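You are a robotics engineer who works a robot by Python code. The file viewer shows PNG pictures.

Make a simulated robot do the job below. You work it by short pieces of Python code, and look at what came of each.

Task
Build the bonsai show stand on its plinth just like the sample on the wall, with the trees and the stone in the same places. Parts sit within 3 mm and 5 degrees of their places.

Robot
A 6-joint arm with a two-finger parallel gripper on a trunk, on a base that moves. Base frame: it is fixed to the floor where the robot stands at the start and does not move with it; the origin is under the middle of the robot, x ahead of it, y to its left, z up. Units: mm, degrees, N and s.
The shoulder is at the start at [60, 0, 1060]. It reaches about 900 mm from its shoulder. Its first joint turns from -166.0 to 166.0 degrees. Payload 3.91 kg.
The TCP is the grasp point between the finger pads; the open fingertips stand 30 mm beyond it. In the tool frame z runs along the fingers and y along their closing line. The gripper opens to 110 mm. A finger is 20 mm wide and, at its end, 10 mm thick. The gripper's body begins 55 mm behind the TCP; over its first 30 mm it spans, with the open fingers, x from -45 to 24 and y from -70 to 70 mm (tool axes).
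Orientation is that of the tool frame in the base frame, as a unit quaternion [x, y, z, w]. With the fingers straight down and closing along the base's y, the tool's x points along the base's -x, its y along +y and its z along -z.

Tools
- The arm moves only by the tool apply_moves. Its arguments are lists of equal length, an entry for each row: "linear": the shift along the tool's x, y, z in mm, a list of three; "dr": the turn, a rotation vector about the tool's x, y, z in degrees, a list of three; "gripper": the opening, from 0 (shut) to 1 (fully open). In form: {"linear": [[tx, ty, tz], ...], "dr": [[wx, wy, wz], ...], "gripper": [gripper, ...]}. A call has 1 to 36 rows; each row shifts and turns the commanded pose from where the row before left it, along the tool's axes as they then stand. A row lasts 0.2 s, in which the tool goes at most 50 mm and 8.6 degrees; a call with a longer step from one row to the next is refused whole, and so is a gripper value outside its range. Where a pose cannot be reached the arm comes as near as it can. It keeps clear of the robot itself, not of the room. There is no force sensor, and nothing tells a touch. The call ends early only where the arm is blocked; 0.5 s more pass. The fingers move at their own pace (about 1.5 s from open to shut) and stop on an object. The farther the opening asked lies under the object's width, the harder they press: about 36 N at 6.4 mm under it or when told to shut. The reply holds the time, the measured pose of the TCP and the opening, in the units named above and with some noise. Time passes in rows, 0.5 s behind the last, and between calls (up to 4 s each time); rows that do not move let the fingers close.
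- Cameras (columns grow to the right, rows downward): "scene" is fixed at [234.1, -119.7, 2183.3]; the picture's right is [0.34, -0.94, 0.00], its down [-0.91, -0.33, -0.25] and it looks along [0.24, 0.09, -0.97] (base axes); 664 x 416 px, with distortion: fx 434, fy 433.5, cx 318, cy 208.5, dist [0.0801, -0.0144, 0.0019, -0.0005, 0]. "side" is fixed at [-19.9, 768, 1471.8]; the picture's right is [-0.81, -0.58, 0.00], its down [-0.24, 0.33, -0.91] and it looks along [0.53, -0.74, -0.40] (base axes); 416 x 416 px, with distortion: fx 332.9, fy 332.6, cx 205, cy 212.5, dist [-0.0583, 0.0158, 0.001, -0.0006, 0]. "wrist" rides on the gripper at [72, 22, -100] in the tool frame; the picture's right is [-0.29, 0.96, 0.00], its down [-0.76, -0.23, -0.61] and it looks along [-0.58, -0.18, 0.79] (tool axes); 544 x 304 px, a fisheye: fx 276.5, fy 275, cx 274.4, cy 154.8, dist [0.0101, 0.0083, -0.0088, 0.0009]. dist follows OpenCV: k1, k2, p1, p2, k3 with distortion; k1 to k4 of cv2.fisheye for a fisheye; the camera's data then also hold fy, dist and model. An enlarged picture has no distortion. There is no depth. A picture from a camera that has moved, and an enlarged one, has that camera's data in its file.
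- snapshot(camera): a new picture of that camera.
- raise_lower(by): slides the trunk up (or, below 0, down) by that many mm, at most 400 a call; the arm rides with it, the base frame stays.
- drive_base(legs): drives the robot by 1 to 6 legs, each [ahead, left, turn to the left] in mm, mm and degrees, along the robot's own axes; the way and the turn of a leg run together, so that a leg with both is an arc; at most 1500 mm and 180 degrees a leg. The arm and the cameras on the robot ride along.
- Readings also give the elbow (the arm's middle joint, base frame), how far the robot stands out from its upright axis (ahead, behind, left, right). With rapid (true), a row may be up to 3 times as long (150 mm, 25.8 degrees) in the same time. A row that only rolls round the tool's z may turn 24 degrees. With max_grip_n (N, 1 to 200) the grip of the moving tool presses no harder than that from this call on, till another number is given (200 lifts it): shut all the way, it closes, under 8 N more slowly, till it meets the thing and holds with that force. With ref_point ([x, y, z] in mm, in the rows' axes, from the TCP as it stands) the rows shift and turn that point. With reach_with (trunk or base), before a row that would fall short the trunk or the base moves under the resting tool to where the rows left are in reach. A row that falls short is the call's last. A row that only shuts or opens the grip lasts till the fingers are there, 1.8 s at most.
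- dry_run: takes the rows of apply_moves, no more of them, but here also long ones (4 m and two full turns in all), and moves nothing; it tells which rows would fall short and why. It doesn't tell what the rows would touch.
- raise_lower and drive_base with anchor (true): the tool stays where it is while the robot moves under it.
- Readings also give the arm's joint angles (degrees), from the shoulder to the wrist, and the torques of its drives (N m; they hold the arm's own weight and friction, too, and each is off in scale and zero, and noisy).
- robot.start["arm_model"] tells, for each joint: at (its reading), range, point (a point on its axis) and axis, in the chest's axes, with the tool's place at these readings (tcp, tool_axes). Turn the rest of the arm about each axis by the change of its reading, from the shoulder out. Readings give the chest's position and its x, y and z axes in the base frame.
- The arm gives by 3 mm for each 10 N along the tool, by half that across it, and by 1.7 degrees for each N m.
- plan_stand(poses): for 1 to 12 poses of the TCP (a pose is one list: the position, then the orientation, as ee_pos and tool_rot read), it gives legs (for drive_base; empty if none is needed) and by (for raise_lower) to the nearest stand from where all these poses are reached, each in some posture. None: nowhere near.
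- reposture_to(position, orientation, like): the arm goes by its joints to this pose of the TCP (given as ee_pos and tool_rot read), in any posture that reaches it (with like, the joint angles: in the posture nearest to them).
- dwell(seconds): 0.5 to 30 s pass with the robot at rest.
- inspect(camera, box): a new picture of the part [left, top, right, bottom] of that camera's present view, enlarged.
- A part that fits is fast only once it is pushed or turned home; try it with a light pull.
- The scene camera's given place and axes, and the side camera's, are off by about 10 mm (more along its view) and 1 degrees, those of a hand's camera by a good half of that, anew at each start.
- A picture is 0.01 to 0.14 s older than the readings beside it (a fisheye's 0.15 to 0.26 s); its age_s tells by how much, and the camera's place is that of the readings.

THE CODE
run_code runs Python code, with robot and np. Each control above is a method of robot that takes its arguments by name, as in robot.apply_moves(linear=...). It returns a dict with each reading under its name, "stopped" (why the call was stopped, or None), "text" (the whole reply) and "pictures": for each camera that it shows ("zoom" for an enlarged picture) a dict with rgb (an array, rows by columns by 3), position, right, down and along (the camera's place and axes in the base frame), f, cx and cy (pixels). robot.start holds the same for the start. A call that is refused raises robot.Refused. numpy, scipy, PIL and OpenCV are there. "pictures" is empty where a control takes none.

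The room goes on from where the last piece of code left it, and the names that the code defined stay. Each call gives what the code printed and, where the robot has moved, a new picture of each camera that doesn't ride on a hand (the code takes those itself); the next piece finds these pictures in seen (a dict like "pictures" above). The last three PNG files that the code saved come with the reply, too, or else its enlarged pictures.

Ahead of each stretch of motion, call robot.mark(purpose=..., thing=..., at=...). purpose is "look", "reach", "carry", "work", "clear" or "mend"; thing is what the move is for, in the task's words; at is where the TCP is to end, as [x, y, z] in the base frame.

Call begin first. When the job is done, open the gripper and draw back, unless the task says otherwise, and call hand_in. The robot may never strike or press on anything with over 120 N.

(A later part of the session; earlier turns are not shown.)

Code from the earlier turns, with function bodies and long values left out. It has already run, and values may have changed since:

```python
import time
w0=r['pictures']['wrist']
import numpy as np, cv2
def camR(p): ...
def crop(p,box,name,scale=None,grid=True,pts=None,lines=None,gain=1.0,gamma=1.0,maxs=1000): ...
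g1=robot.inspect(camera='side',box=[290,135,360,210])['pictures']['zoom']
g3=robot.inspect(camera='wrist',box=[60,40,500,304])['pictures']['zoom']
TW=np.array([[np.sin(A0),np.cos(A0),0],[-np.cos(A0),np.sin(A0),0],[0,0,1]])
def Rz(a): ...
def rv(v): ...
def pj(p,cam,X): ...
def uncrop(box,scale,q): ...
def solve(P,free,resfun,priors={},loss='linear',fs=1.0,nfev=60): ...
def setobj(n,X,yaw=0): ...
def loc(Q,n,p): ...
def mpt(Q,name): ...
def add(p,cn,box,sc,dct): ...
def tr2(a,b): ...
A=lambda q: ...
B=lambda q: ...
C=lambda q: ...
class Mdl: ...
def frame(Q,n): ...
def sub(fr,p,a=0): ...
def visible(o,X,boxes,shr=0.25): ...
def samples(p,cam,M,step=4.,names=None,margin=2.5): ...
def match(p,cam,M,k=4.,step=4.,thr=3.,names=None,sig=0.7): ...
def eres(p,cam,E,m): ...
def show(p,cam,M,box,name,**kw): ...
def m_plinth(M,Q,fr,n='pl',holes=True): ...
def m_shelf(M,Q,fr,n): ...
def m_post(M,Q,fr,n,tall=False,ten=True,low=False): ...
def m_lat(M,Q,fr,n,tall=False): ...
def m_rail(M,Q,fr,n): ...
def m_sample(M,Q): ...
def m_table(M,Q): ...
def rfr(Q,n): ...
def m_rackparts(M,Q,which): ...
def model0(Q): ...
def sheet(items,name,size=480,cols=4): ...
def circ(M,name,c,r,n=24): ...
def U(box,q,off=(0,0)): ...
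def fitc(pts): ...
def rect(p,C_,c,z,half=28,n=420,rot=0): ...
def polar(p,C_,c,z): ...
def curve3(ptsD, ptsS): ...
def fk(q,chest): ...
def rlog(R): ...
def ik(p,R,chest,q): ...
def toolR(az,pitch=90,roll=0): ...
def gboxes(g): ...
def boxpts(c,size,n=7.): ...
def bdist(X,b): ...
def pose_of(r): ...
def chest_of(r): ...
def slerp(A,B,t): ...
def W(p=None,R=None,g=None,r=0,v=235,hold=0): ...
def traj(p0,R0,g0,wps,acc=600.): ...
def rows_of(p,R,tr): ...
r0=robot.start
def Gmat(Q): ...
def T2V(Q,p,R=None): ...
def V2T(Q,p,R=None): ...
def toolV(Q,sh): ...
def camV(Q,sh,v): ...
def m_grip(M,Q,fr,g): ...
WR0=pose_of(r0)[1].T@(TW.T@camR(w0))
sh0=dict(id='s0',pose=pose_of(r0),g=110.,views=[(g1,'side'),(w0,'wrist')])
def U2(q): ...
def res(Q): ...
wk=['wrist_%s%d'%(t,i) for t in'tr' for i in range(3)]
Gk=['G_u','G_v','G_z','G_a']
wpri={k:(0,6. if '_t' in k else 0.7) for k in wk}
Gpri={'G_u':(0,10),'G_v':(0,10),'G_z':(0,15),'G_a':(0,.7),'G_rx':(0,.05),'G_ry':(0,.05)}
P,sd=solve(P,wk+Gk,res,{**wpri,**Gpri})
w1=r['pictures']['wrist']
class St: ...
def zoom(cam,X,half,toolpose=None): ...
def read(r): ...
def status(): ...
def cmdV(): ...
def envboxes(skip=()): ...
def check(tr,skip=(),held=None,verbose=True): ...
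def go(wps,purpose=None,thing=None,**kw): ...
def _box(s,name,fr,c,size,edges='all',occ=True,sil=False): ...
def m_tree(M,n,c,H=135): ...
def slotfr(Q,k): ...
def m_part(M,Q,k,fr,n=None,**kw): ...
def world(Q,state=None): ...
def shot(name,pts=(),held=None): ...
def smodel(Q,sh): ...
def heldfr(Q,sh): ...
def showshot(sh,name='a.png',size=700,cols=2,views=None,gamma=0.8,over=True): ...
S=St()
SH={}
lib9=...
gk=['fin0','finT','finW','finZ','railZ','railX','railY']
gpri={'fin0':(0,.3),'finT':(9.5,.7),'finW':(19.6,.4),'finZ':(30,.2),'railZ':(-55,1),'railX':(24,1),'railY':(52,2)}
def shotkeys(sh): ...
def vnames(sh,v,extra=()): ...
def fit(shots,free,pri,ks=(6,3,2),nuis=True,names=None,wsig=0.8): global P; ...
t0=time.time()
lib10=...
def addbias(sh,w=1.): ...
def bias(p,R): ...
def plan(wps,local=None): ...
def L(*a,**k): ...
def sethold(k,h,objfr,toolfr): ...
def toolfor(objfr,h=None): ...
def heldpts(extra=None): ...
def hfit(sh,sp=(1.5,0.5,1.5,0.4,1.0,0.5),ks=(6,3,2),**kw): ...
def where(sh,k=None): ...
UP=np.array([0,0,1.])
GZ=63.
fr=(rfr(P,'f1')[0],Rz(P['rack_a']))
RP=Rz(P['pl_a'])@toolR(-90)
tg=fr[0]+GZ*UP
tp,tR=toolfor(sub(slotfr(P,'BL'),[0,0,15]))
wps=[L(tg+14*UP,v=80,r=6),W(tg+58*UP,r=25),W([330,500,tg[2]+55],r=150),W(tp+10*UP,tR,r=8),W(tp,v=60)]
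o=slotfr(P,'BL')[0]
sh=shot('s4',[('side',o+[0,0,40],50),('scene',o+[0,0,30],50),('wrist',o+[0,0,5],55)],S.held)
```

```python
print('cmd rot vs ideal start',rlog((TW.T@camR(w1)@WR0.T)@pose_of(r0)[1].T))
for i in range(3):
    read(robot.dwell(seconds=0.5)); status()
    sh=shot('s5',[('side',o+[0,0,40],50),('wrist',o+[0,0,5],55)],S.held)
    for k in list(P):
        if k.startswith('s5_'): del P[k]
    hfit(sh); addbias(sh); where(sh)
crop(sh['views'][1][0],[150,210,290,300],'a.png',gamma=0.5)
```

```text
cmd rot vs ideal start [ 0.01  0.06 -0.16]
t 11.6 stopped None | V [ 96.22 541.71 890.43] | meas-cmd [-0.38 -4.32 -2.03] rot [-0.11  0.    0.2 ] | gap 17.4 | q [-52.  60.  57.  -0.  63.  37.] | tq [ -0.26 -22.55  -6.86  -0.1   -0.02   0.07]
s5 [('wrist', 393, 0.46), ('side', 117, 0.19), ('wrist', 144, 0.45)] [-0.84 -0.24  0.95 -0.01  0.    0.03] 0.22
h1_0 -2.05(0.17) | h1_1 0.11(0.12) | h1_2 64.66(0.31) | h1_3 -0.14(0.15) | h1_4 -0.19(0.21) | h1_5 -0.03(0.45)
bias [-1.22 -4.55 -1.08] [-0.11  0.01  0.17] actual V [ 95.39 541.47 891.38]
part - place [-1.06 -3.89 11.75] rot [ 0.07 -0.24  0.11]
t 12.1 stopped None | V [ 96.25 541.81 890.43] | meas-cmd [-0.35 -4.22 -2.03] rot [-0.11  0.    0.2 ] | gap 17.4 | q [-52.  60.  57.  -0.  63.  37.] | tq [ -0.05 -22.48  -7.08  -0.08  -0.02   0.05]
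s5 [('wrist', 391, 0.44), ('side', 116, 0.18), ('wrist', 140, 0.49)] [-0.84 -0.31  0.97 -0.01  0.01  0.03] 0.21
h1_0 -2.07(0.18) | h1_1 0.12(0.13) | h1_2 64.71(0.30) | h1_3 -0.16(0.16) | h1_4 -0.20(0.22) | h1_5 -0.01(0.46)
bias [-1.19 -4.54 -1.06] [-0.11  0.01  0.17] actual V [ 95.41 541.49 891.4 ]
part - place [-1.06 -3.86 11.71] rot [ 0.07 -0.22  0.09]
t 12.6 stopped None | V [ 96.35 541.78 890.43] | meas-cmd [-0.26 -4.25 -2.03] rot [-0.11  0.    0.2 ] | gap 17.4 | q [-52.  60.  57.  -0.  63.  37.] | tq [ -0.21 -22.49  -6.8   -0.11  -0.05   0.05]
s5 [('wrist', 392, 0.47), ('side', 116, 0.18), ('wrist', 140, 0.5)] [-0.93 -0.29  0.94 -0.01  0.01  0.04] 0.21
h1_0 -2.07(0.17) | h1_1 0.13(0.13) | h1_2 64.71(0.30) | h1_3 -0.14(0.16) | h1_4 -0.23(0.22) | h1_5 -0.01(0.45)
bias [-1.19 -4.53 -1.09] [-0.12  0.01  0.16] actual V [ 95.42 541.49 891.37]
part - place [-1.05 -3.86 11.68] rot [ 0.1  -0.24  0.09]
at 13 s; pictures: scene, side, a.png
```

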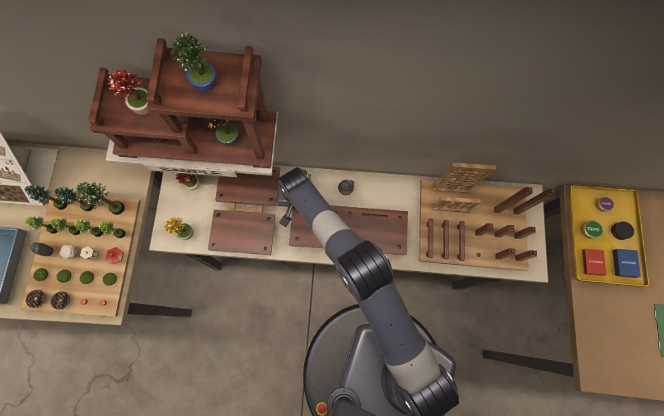

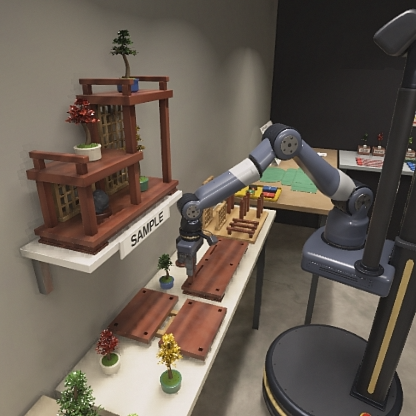

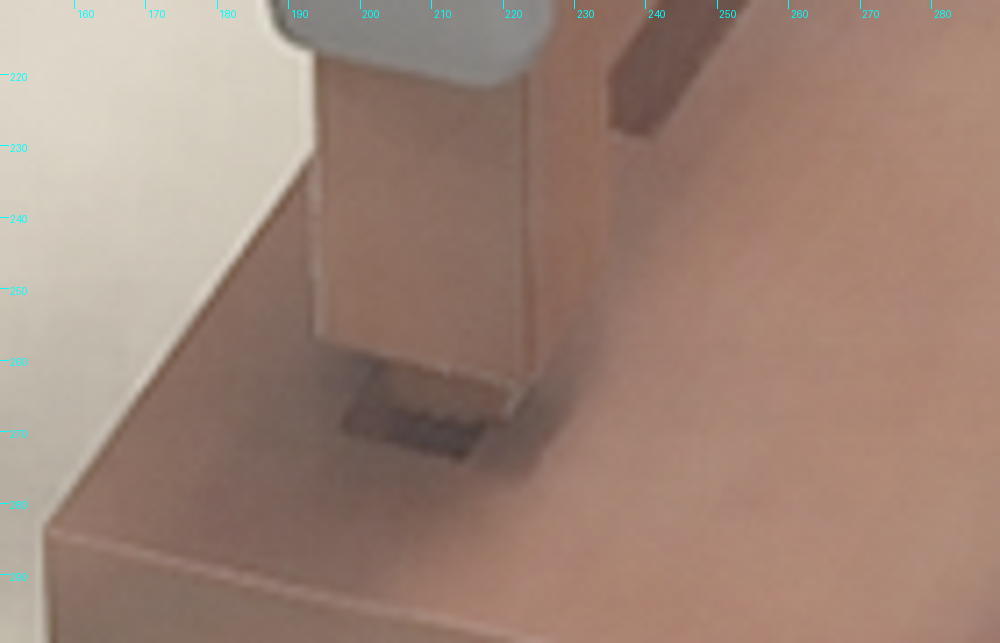

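```python
def jerr(i):
    t,cp,cR,m,g,tq,q=S.log[i]; a,_=ik(cp,cR,S.chest,q); b,_=ik(*m,S.chest,q); return b-a,b-q
for i in range(len(S.log)): print(S.log[i][0],*jerr(i),S.log[i][5])
tp,tR=toolfor(sub(slotfr(P,'BL'),[0,0,10.5]))
go([L(tp,tR,v=40)],'carry','short post')
sh=shot('s6',[('side',o+[0,0,40],50),('wrist',o+[0,0,5],55)],S.held)
hfit(sh); addbias(sh); where(sh); print(jerr(-1))
crop(sh['views'][1][0],[150,210,290,300],'a.png',gamma=0.5)
```

```text
2.7 [0. 0. 0. 0. 0. 0.] [ 0.15  0.13 -0.09  0.13 -0.03 -0.12] [-0.12 -9.38 -7.51 -0.18 -0.1   0.07]
5.4 [-0.15  0.21 -0.12 -0.18 -0.14  0.41] [ 0.19  0.12 -0.08  0.25  0.1  -0.23] [ -0.09 -15.64  -5.83  -0.09  -0.11   0.  ]
7.3 [ 0.15 -0.24  0.06 -0.06  0.32 -0.1 ] [ 0.2  -0.11  0.17  0.24 -0.07 -0.22] [ -0.17 -16.9   -4.92  -0.09  -0.03   0.05]
11.1 [-0.26 -0.22  0.89  0.08 -0.59  0.03] [-0.14  0.03  0.17  0.05 -0.08  0.26] [  0.02 -22.86  -6.88  -0.08  -0.03   0.05]
11.6 [-0.26 -0.25  0.91  0.07 -0.58  0.03] [-0.14  0.01  0.19  0.04 -0.07  0.26] [ -0.26 -22.55  -6.86  -0.1   -0.02   0.07]
12.1 [-0.25 -0.24  0.89  0.07 -0.57  0.02] [-0.13  0.02  0.17  0.04 -0.06  0.25] [ -0.05 -22.48  -7.08  -0.08  -0.02   0.05]
12.6 [-0.24 -0.25  0.91  0.07 -0.58  0.02] [-0.13  0.    0.19  0.04 -0.07  0.24] [ -0.21 -22.49  -6.8   -0.11  -0.05   0.05]
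t 13.0 stopped None | V [ 97.94 546.74 889.93] | meas-cmd [-0.   -3.26 -1.36] rot [-0.02 -0.04  0.29] | gap 17.4 | q [-52.  60.  56.  -0.  64.  36.] | tq [ -0.32 -22.22  -7.04  -0.09  -0.02  -0.01]
s6 [('wrist', 283, 0.79), ('side', 112, 0.23), ('wrist', 82, 0.5)] [-1.18 -1.35  0.24  0.03  0.03  0.04] 0.21
h1_0 -2.05(0.18) | h1_1 0.14(0.13) | h1_2 64.62(0.33) | h1_3 -0.11(0.16) | h1_4 -0.35(0.22) | h1_5 -0.07(0.45)
bias [-1.19 -4.61 -1.12] [-0.06 -0.07  0.24] actual V [ 96.76 545.38 890.17]
part - place [ 0.08 -0.02 10.56] rot [ 0.18 -0.11  0.14]
(array([-0.19, -0.24,  0.77, -0.02, -0.48, -0.09]), array([-0.06, -0.08,  0.23,  0.13, -0.24, -0.01]))
at 13 s; pictures: scene, side, a.png
```

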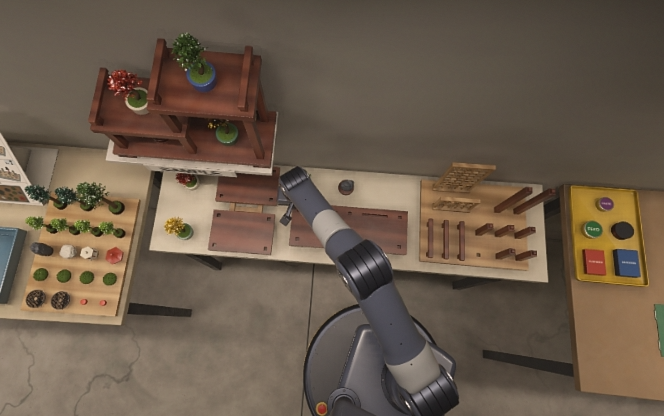

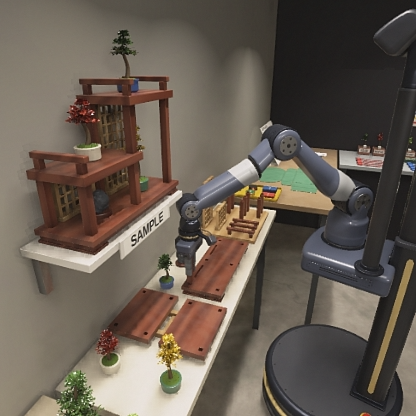

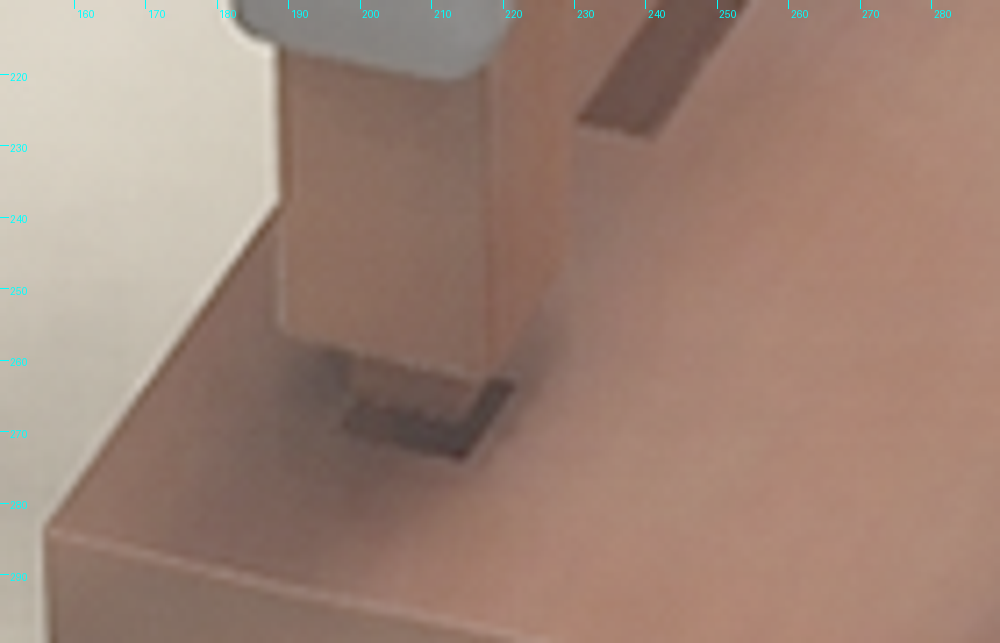

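```python
print(S.w['age_s'],sh['views'][1][0]['age_s'])
read(robot.dwell(seconds=0.5)); status()
sh=shot('s7',[('side',o+[0,0,40],50),('wrist',o+[0,0,5],55)],S.held)
hfit(sh); addbias(sh); where(sh); print(jerr(-1))
crop(sh['views'][1][0],[150,210,290,300],'a.png',gamma=0.5)
```

```text
0.18 0.096
t 13.5 stopped None | V [ 97.86 546.45 889.73] | meas-cmd [-0.08 -3.55 -1.56] rot [-0.   -0.06  0.31] | gap 17.4 | q [-52.  60.  56.  -0.  64.  36.] | tq [ -0.52 -22.69  -6.79  -0.05  -0.03   0.05]
s7 [('wrist', 402, 0.49), ('side', 116, 0.16), ('wrist', 142, 0.48)] [-1.26 -0.9   0.62  0.1   0.    0.04] 0.21
h1_0 -2.06(0.18) | h1_1 0.14(0.13) | h1_2 64.64(0.33) | h1_3 -0.14(0.16) | h1_4 -0.25(0.22) | h1_5 -0.03(0.45)
bias [-1.34 -4.44 -0.94] [-0.01 -0.16  0.27] actual V [ 96.6  545.55 890.35]
part - place [ 0.01  0.2  10.73] rot [ 0.13 -0.17  0.13]
(array([-0.23, -0.25,  0.83, -0.06, -0.54, -0.06]), array([ 0.01, -0.08,  0.18,  0.2 , -0.19,  0.01]))
at 14 s; pictures: scene, side, a.png
```

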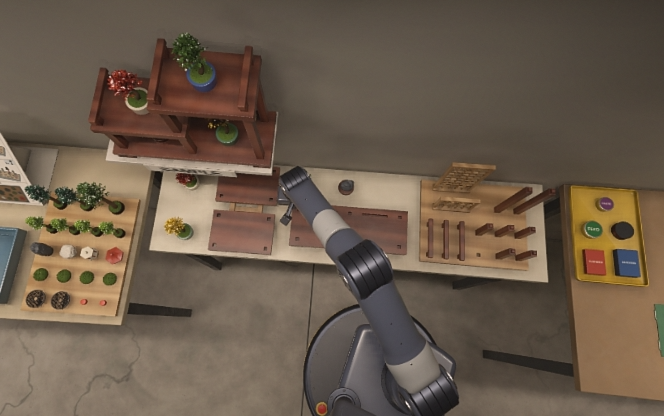

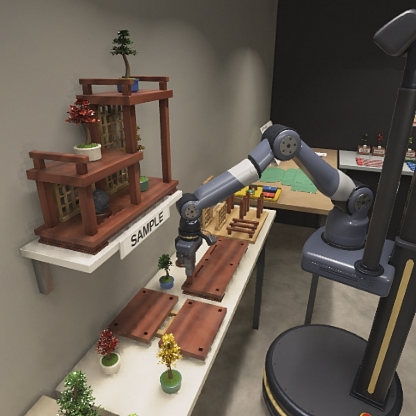

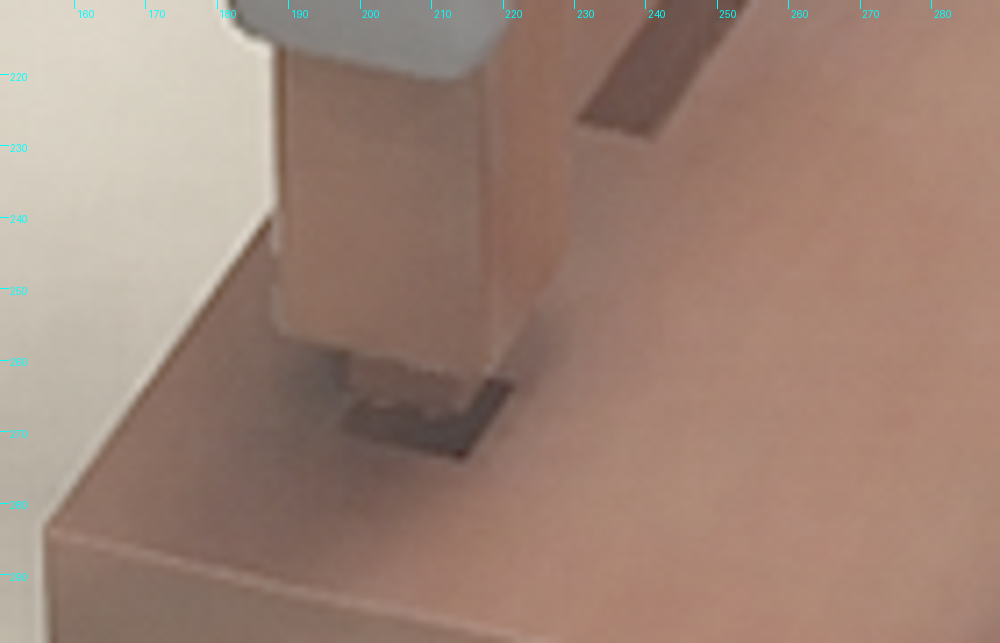

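```python
tp,tR=toolfor(slotfr(P,'BL'))
S.seat=(tp,tR)
go([L(tp-5*UP,tR,v=25,hold=1)],'work','short post')
sh=shot('s8',[('side',o+[0,0,40],50),('wrist',o+[0,0,5],55)],S.held)
hfit(sh); where(sh); print(toolV(P,sh)[0]-tp)
crop(sh['views'][1][0],[150,210,290,300],'a.png',gamma=0.5)
crop(sh['views'][2][0],[100,100,450,400],'b.png',gamma=0.8)
```

```text
t 14.6 stopped None | V [ 97.23 546.41 880.13] | meas-cmd [-0.89 -3.53  4.57] rot [ 0.26 -0.16  0.05] | gap 17.4 | q [-52.  61.  56.  -0.  63.  37.] | tq [ -1.13 -16.49  -4.77   0.33  -0.52   0.  ]
s8 [('wrist', 375, 0.41), ('side', 109, 0.24), ('wrist', 146, 0.46)] [-0.6  -0.79  0.41 -0.14  0.13  0.15] 0.2
h1_0 -1.89(0.24) | h1_1 0.00(0.14) | h1_2 64.20(0.56) | h1_3 -0.08(0.16) | h1_4 -0.08(0.24) | h1_5 0.05(0.46)
part - place [-0.17  0.11  1.36] rot [-0.03  0.08 -0.45]
[-0.15  0.12  0.91]
at 15 s; pictures: scene, side, a.png, b.png
```

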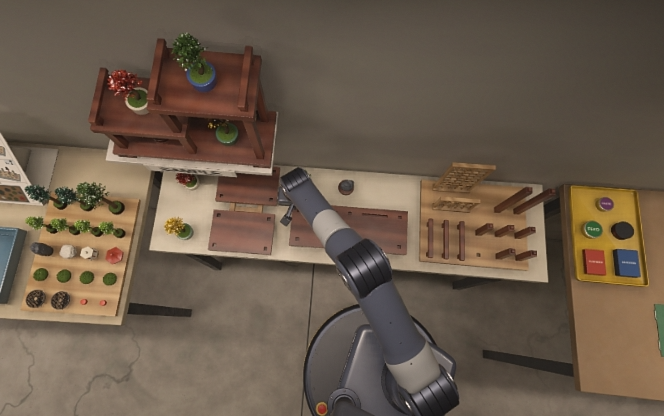

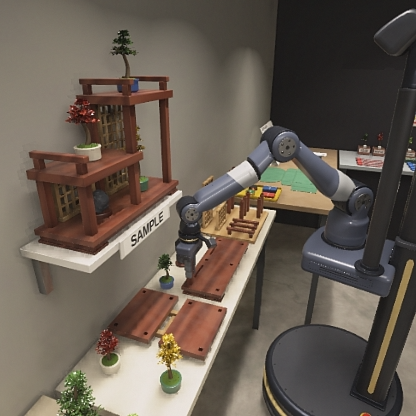

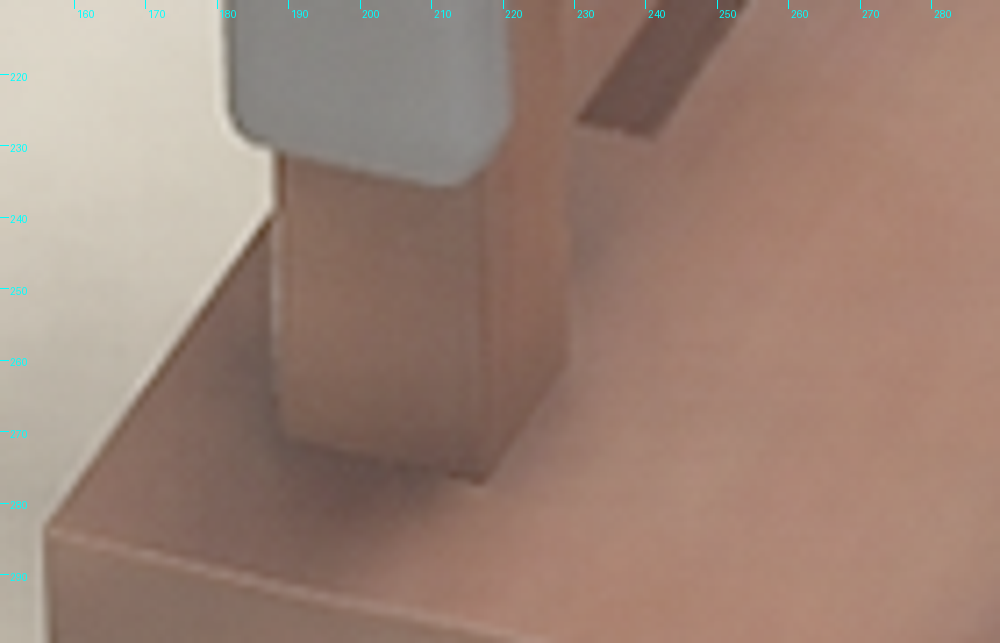

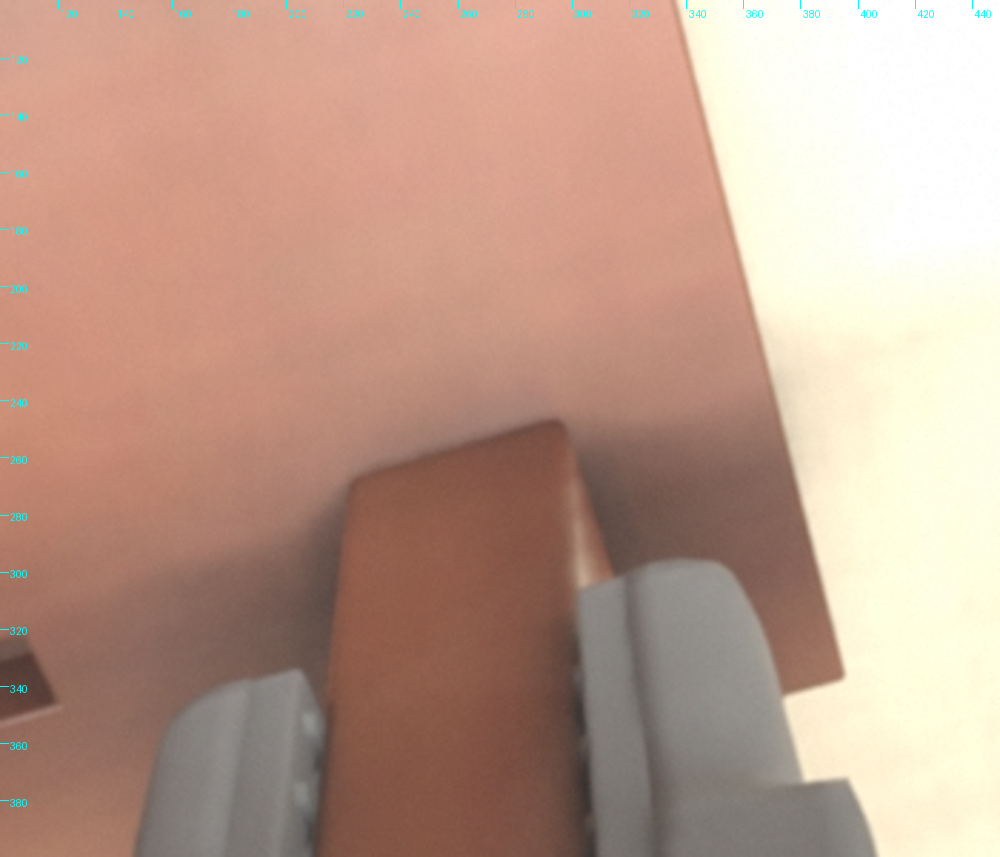

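```python
go([L(tp-11*UP,tR,v=20,hold=1)],'work','short post')
sh=shot('s9',[('side',o+[0,0,40],50),('wrist',o+[0,0,5],55)],S.held)
hfit(sh); where(sh); print(toolV(P,sh)[0]-tp)
sheet([(SH['s8']['views'][1][0],[170,220,250,300],dict(gamma=0.5)),(sh['views'][1][0],[170,220,250,300],dict(gamma=0.5))],'a.png',size=600)
```

```text
t 15.3 stopped None | V [ 97.23 546.41 880.03] | meas-cmd [-0.89 -3.53 10.47] rot [ 0.22 -0.05  0.09] | gap 17.4 | q [-52.  61.  56.   0.  63.  36.] | tq [-0.46 -9.34 -1.92 -0.02 -0.87  0.07]
s9 [('wrist', 376, 0.46), ('side', 112, 0.18), ('wrist', 143, 0.49)] [-0.8  -0.85  0.59  0.09  0.08 -0.01] 0.22
h1_0 -2.00(0.24) | h1_1 -0.02(0.14) | h1_2 64.45(0.56) | h1_3 -0.12(0.17) | h1_4 -0.13(0.24) | h1_5 0.03(0.45)
part - place [-0.21  0.17  1.19] rot [ 0.02  0.   -0.24]
[-0.34  0.07  1.  ]
at 15 s; pictures: scene, side, a.png
```

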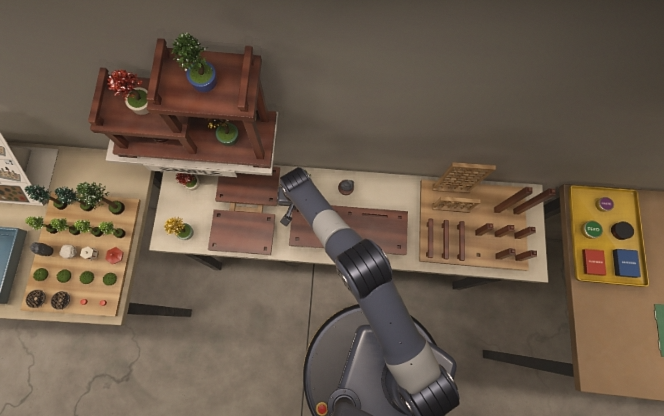

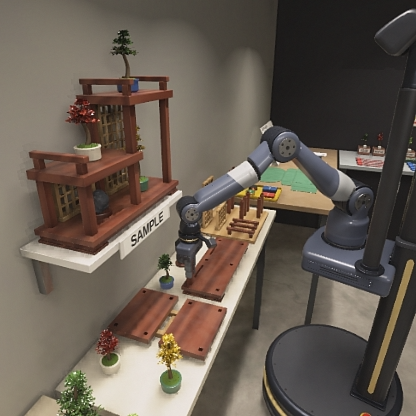

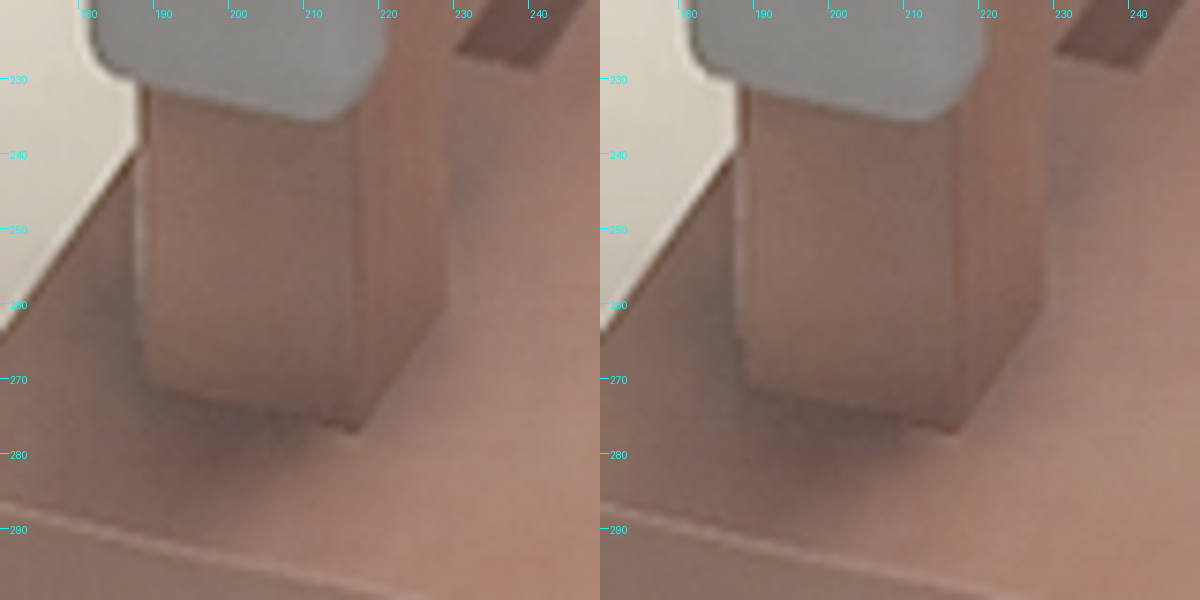

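```python
zs=toolV(P,sh)[0][2]; z_read=S.meas[0][2]
go([L([tp[0],tp[1],zs+3.0],tR,v=30,hold=1)],'work','short post')
sh=shot('s10',[('side',o+[0,0,40],50),('wrist',o+[0,0,5],55)],S.held)
hfit(sh); where(sh); print('rise',toolV(P,sh)[0][2]-zs,S.meas[0][2]-z_read)
sheet([(SH['s9']['views'][1][0],[170,220,250,300],dict(gamma=0.5)),(sh['views'][1][0],[170,220,250,300],dict(gamma=0.5))],'a.png',size=600)
```

```text
t 16.3 stopped None | V [ 97.59 547.35 883.53] | meas-cmd [-0.52 -2.59 -1.03] rot [ 0.12 -0.04  0.04] | gap 17.4 | q [-52.  61.  56.   0.  63.  36.] | tq [ -0.06 -22.93  -6.78   0.01  -0.02  -0.01]
s10 [('wrist', 376, 0.44), ('side', 114, 0.2), ('wrist', 109, 0.41)] [-1.52 -1.59  0.26  0.11  0.11 -0.15] 0.23
h1_0 -1.62(0.18) | h1_1 0.09(0.13) | h1_2 64.61(0.32) | h1_3 -0.04(0.16) | h1_4 0.00(0.21) | h1_5 -0.02(0.45)
part - place [-0.67 -0.16  4.2 ] rot [-0.23 -0.09 -0.09]
rise 3.1694735944707872 3.5
at 16 s; pictures: scene, side, a.png
```

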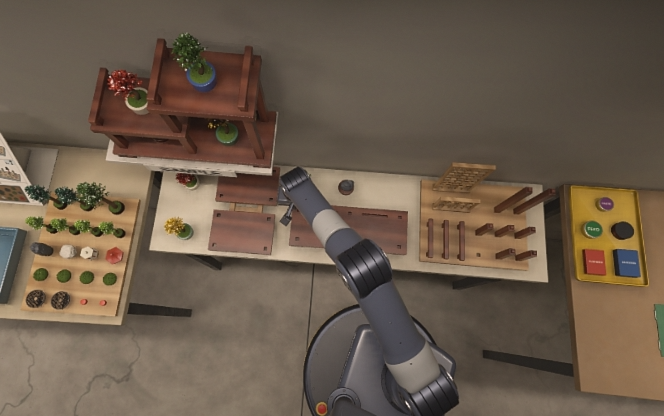

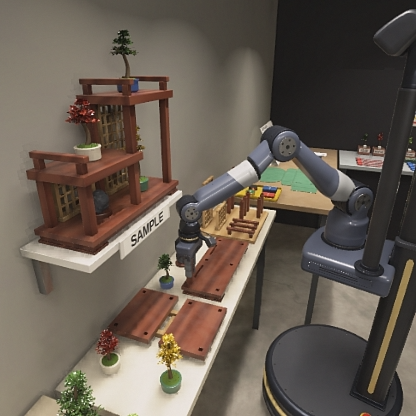

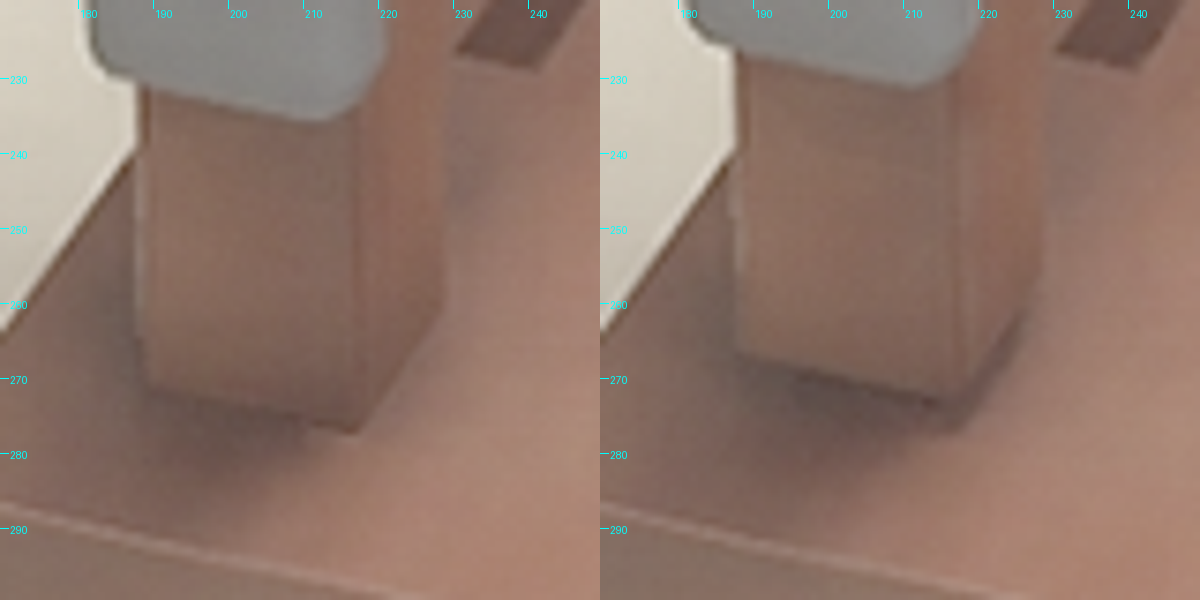

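```python
seat=np.array([tp[0]+0.3,tp[1],zs])
go([L(seat+11*UP,tR,v=50),L(seat-1.5*UP,v=30,hold=1)],'work','short post')
res_=[]
def look(nm):
    sh=shot(nm,[('side',o+[0,0,40],50),('wrist',o+[0,0,5],55)],S.held); hfit(sh); where(sh); print('tool',toolV(P,sh)[0]); return sh
a=look('s11')
go([L(seat-20*UP,v=25,hold=1)])
b=look('s12')
sheet([(x['views'][1][0],[170,220,250,300],dict(gamma=0.5)) for x in (SH['s9'],a,b)],'a.png',size=500)
```

```text
t 17.3 stopped None | V [ 97.39 546.26 880.93] | meas-cmd [-1.02 -3.68  0.87] rot [0.19 0.21 0.13] | gap 17.4 | q [-52.  61.  57.   0.  62.  36.] | tq [  0.53 -20.78  -5.49  -0.23  -0.01   0.  ]
s11 [('wrist', 376, 0.53), ('side', 112, 0.22), ('wrist', 148, 0.32)] [-1.15 -0.43  0.01  0.22  0.07 -0.01] 0.22
h1_0 -1.96(0.21) | h1_1 -0.06(0.13) | h1_2 65.06(0.47) | h1_3 0.01(0.15) | h1_4 -0.18(0.22) | h1_5 0.01(0.45)
part - place [-0.5   0.37  0.89] rot [ 0.05 -0.01 -0.18]
tool [ 96.24 545.83 880.94]
t 18.4 stopped None | V [ 97.49 547.37 876.33] | meas-cmd [-0.92 -2.57 14.77] rot [0.75 0.06 0.1 ] | gap 17.4 | q [-52.  62.  56.  -0.  62.  37.] | tq [-0.25 -4.7   0.34  0.25 -0.69 -0.03]
s12 [('wrist', 354, 0.49), ('side', 103, 0.22), ('wrist', 125, 0.33)] [-1.22 -0.75  0.63  0.06 -0.06 -0.04] -0.23
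h1_0 -0.36(0.31) | h1_1 0.09(0.21) | h1_2 63.13(0.81) | h1_3 0.06(0.19) | h1_4 0.54(0.29) | h1_5 0.05(0.49)
part - place [-0.65  0.32 -1.14] rot [ 0.02 -0.04 -0.21]
tool [ 96.27 546.62 876.96]
at 18 s; pictures: scene, side, a.png
```

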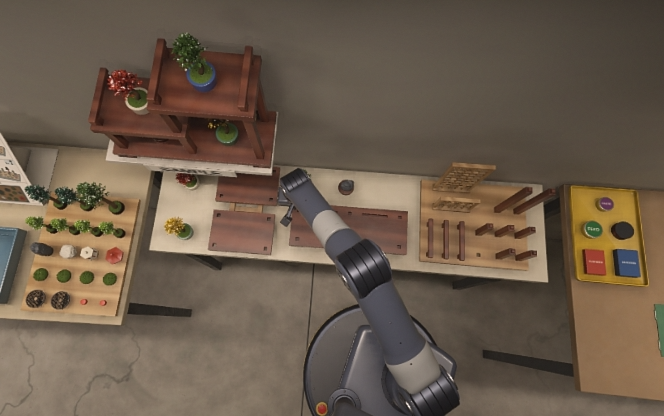

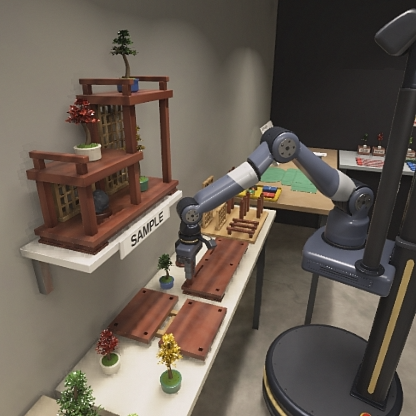

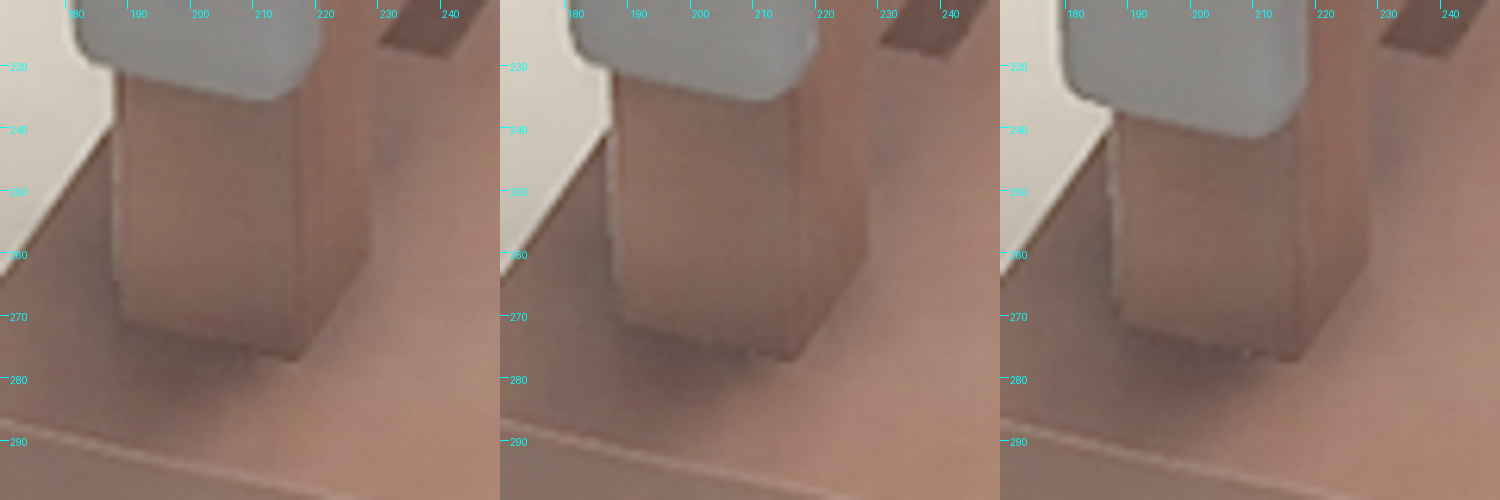

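```python
p12=toolV(P,b)[0]; z_read=S.meas[0][2]
P['h1_2']=61.; S.h0['h1_2']=61.; S.h0['h1_0']=-0.6
go([L(p12+1.3*UP,v=30,hold=1)],'work','short post')
c=look('s13'); print('rise',toolV(P,c)[0][2]-p12[2],S.meas[0][2]-z_read)
sheet([(x['views'][1][0],[170,220,250,300],dict(gamma=0.5)) for x in (b,c)],'a.png',size=600)
```

```text
t 19.5 stopped None | V [ 97.23 547.55 877.83] | meas-cmd [-0.38 -3.51 -1.37] rot [-0.03 -0.05  0.14] | gap 17.2 | q [-52.  61.  56.   0.  62.  36.] | tq [  0.11 -22.62  -6.61  -0.04   0.04  -0.02]
s13 [('wrist', 374, 0.49), ('side', 106, 0.15), ('wrist', 149, 0.63)] [-1.12 -0.64 -0.35  0.05  0.06  0.03] 0.38
h1_0 -0.71(0.20) | h1_1 -0.07(0.14) | h1_2 60.71(0.41) | h1_3 -0.09(0.17) | h1_4 0.56(0.24) | h1_5 -0.05(0.46)
part - place [-0.53 -0.01  1.79] rot [-0.9  -0.   -0.14]
tool [ 96.11 546.91 877.48]
rise 0.5145208779869108 1.5
at 20 s; pictures: scene, side, a.png
```

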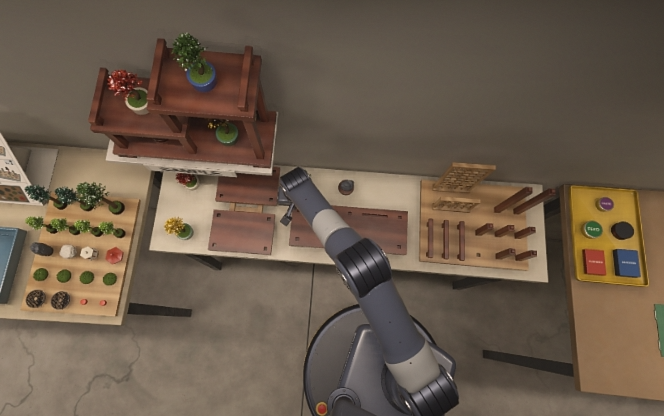

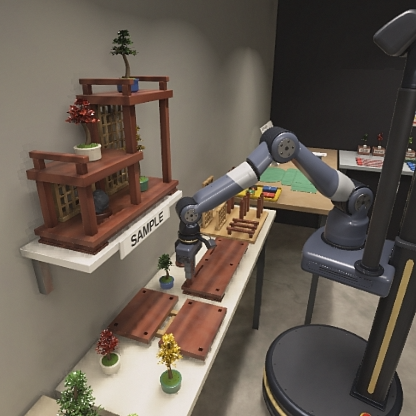

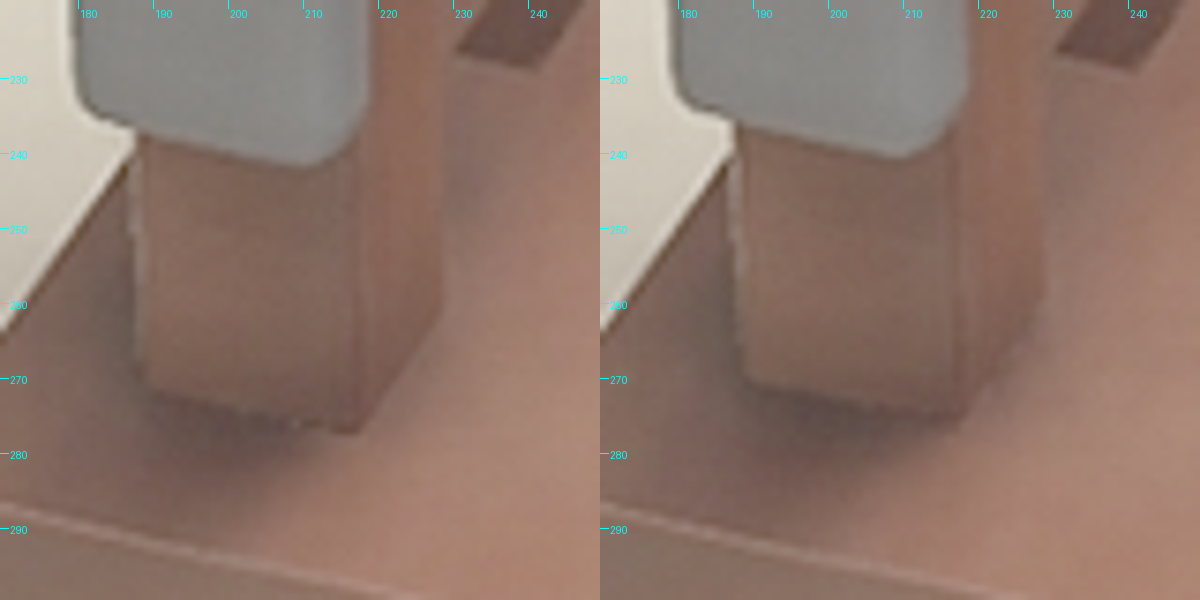

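```python
addbias(c)
p13,R13=toolV(P,c)
go([L(p13+[0.4,-0.3,-2.0],rv([0.7,0,0])@R13,v=20),W(g=42)],'clear','short post')
S.built.append('BL'); S.held=None
fr=(rfr(P,'f2')[0],Rz(P['rack_a'])); tg=fr[0]+GZ*UP
wps=[L(p13+[0,-50,6],RP,r=30),W([330,450,935],r=100),W(tg+[-55,-10,100],r=50),W(tg+[0,0,90],r=25),W(tg,v=150)]
check(plan(wps),skip=['f2'])
sh=shot('s14',[('side',o+[0,0,55],50)]); showshot(sh,views=[0,1])
```

```text
bias [-1.51 -4.15 -1.73] [-0.09 -0.1   0.11] actual V [ 96.11 546.91 877.48]
t 20.6 stopped None | V [ 97.75 547.92 877.13] | meas-cmd [-0.26 -2.84 -0.07] rot [-0.25 -0.09  0.13] | gap 42.7 | q [-52.  61.  57.  -0.  62.  37.] | tq [ -0.17 -22.5   -7.12  -0.11  -0.01   0.01]
rows 19 ik 0.0 qend [ 21.  49.  86.   0.  45. -37.] maxstep [ 7.  5. 10.  0.  4.  7.] near {'f3': (14.4, 'car', 18), '@BL': (11.1, 'fin', 0), '@BLt': (11.0, 'rail', 0), 'f3t': (9.2, 'rail', 18)}
at 21 s; pictures: scene, side, a.png
```

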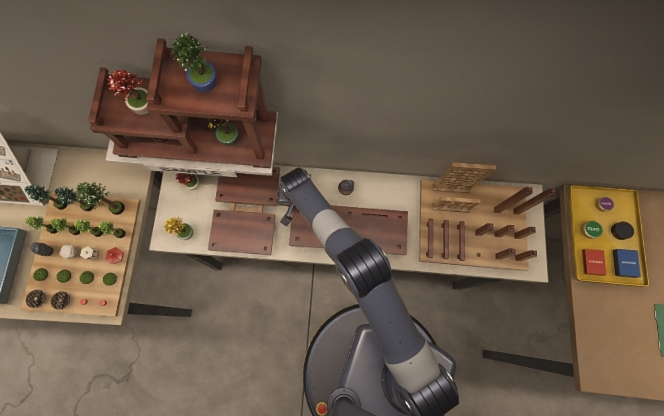

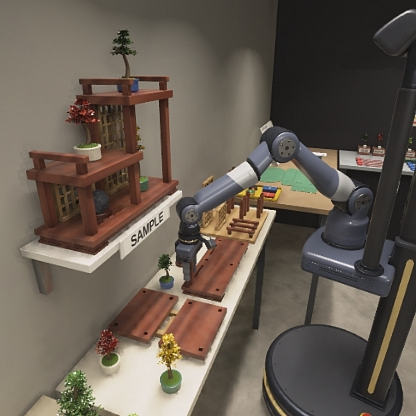

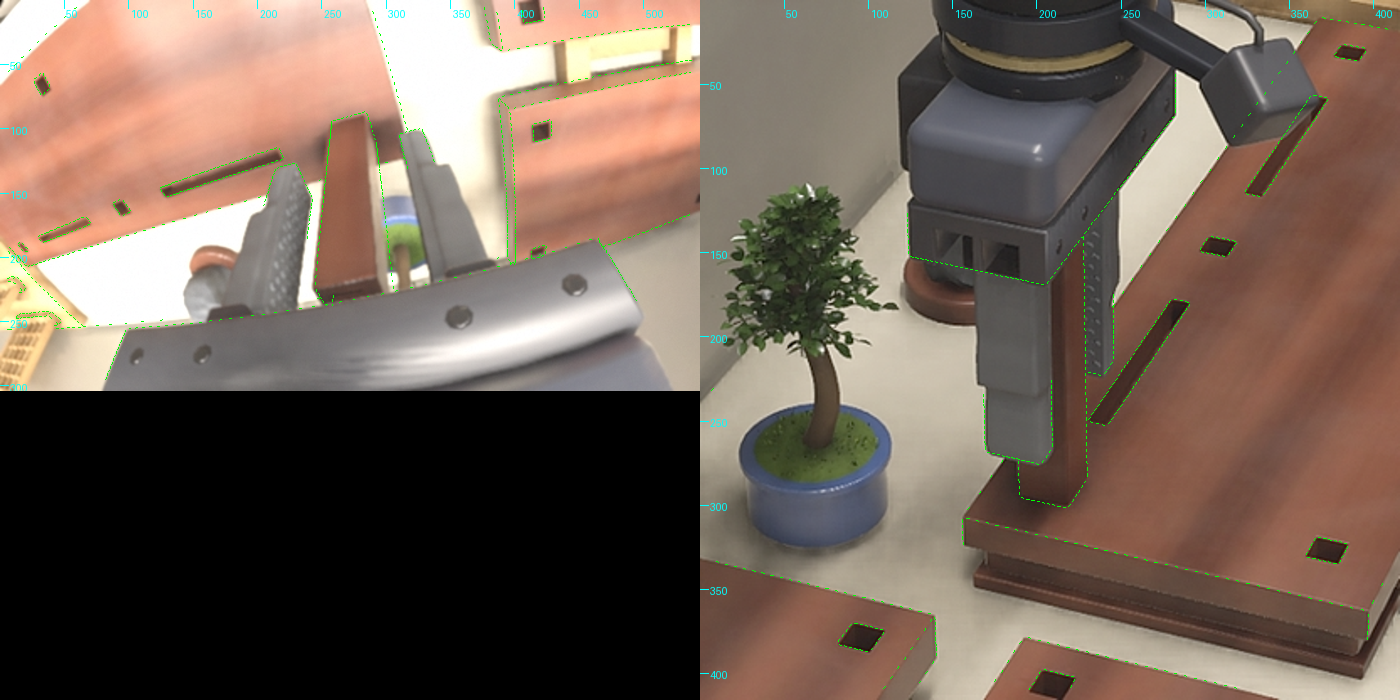

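```python
import itertools
cnt=itertools.count(20)
def nid(): return 's%d'%next(cnt)
def hid(): return 'h%d'%next(cnt)
def grasp_shot(k,name,fr,tg,Rt,pts,sp=(2,0.5,2,0.4,0.8,0.5)):
    """just after closing: the part still stands where it was; find the hand from the pictures"""
    sh=shot(nid(),pts); fit([sh],[],{},ks=(8,3,2)); addbias(sh)
    sethold(k,hid(),fr,toolV(P,sh)); h=S.held[1]; print('in hand',[round(P[h+'_%d'%i],2) for i in range(3)])
    P[h+'_1']=0.; S.h0[h+'_1']=0.
    if name in S.rack: S.rack.remove(name)
    if name in S.loose: S.loose.remove(name)
    return sh
def hover_shot(k,pts=None,sp=(1.0,0.4,0.25,0.5,0.8,0.6),**kw):
    o=slotfr(P,k)[0]
    sh=shot(nid(),pts or [('side',o+[0,0,40],50),('scene',o+[0,0,20],50),('wrist',o+[0,0,5],55)],S.held)
    hfit(sh,sp=sp,ks=(8,3,2),**kw); addbias(sh); where(sh); return sh
GZ=66.
tg=fr[0]+GZ*UP
wps=[L(p13+[0,-50,6],RP,r=30),W([330,450,935],r=100),W(tg+[-55,-10,100],r=50),W(tg+[0,0,90],r=25),W(tg,v=150),W(g=0)]
go(wps,'reach','short post')
sh=grasp_shot('BM','f2',fr,tg,RP,[('side',fr[0]+[0,0,70],60),('wrist',fr[0]+[0,0,15],60)])
tp,tR=toolfor(sub(slotfr(P,'BM'),[0,0,14]))
wps=[L(tg+14*UP,v=80,r=6),W(tg+58*UP,r=25),W([400,510,tg[2]+55],r=100),W(tp+15*UP,tR,r=12),W(tp,v=80,hold=1)]
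w,best=check(plan(wps),held=(heldpts(),17))
go(wps,'carry','short post')
sh=hover_shot('BM'); showshot(sh)
```

```text
t 25.5 stopped None | V [726.79 445.47 865.2 ] | meas-cmd [ 1.07 -1.52 -0.53] rot [ 0.13 -0.02 -0.04] | gap 17.3 | q [ 21.  48.  87.   0.  45. -37.] | tq [ -0.19 -17.91  -5.5   -0.11  -0.01   0.04]
s20 [('wrist', 369, 0.55), ('side', 46, 0.47), ('wrist', 165, 0.48)] [-0.93 -0.72  0.37  0.03  0.12  0.03] 0.39

bias [ 0.15 -2.24 -0.16] [ 0.   -0.05 -0.07] actual V [725.87 444.74 865.57]
in hand [np.float64(-1.68), np.float64(0.1), np.float64(64.67)]
rows 15 ik 0.0 qend [-37.  50.  77.   0.  53.  22.] maxstep [6. 4. 5. 0. 3. 6.] near {'r3': (19.4, 'held', 4), 'r2': (19.1, 'held', 5), 'f3t': (18.9, 'rail', 0), 'r1': (18.7, 'held', 6), 'tab': (15.9, 'held', 0), 'pl': (8.0, 'held', 14), 'rack': (-0.3, 'held', 0)}
t 28.8 stopped None | V [258.45 545.16 894.69] | meas-cmd [ 0.34 -3.76 -0.12] rot [-0.01 -0.22  0.27] | gap 17.3 | q [-37.  49.  77.  -0.  53.  22.] | tq [  0.02 -19.87  -5.71  -0.07  -0.07   0.02]
s22 [('wrist', 414, 0.42), ('side', 115, 0.18), ('scene', 48, 0.25), ('wrist', 143, 0.55)] [-2.04 -0.75  0.72  0.04  0.15  0.03] 0.33
h21_0 -1.83(0.15) | h21_1 -0.18(0.16) | h21_2 64.59(0.20) | h21_3 -0.02(0.18) | h21_4 -0.22(0.21) | h21_5 0.08(0.54)
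bias [-1.7  -4.51  0.6 ] [-0.17 -0.26  0.24] actual V [256.41 544.41 895.41]
part - place [-0.05 -0.18 15.84] rot [ 0.13 -0.17 -0.02]
at 29 s; pictures: scene, side, a.png
```

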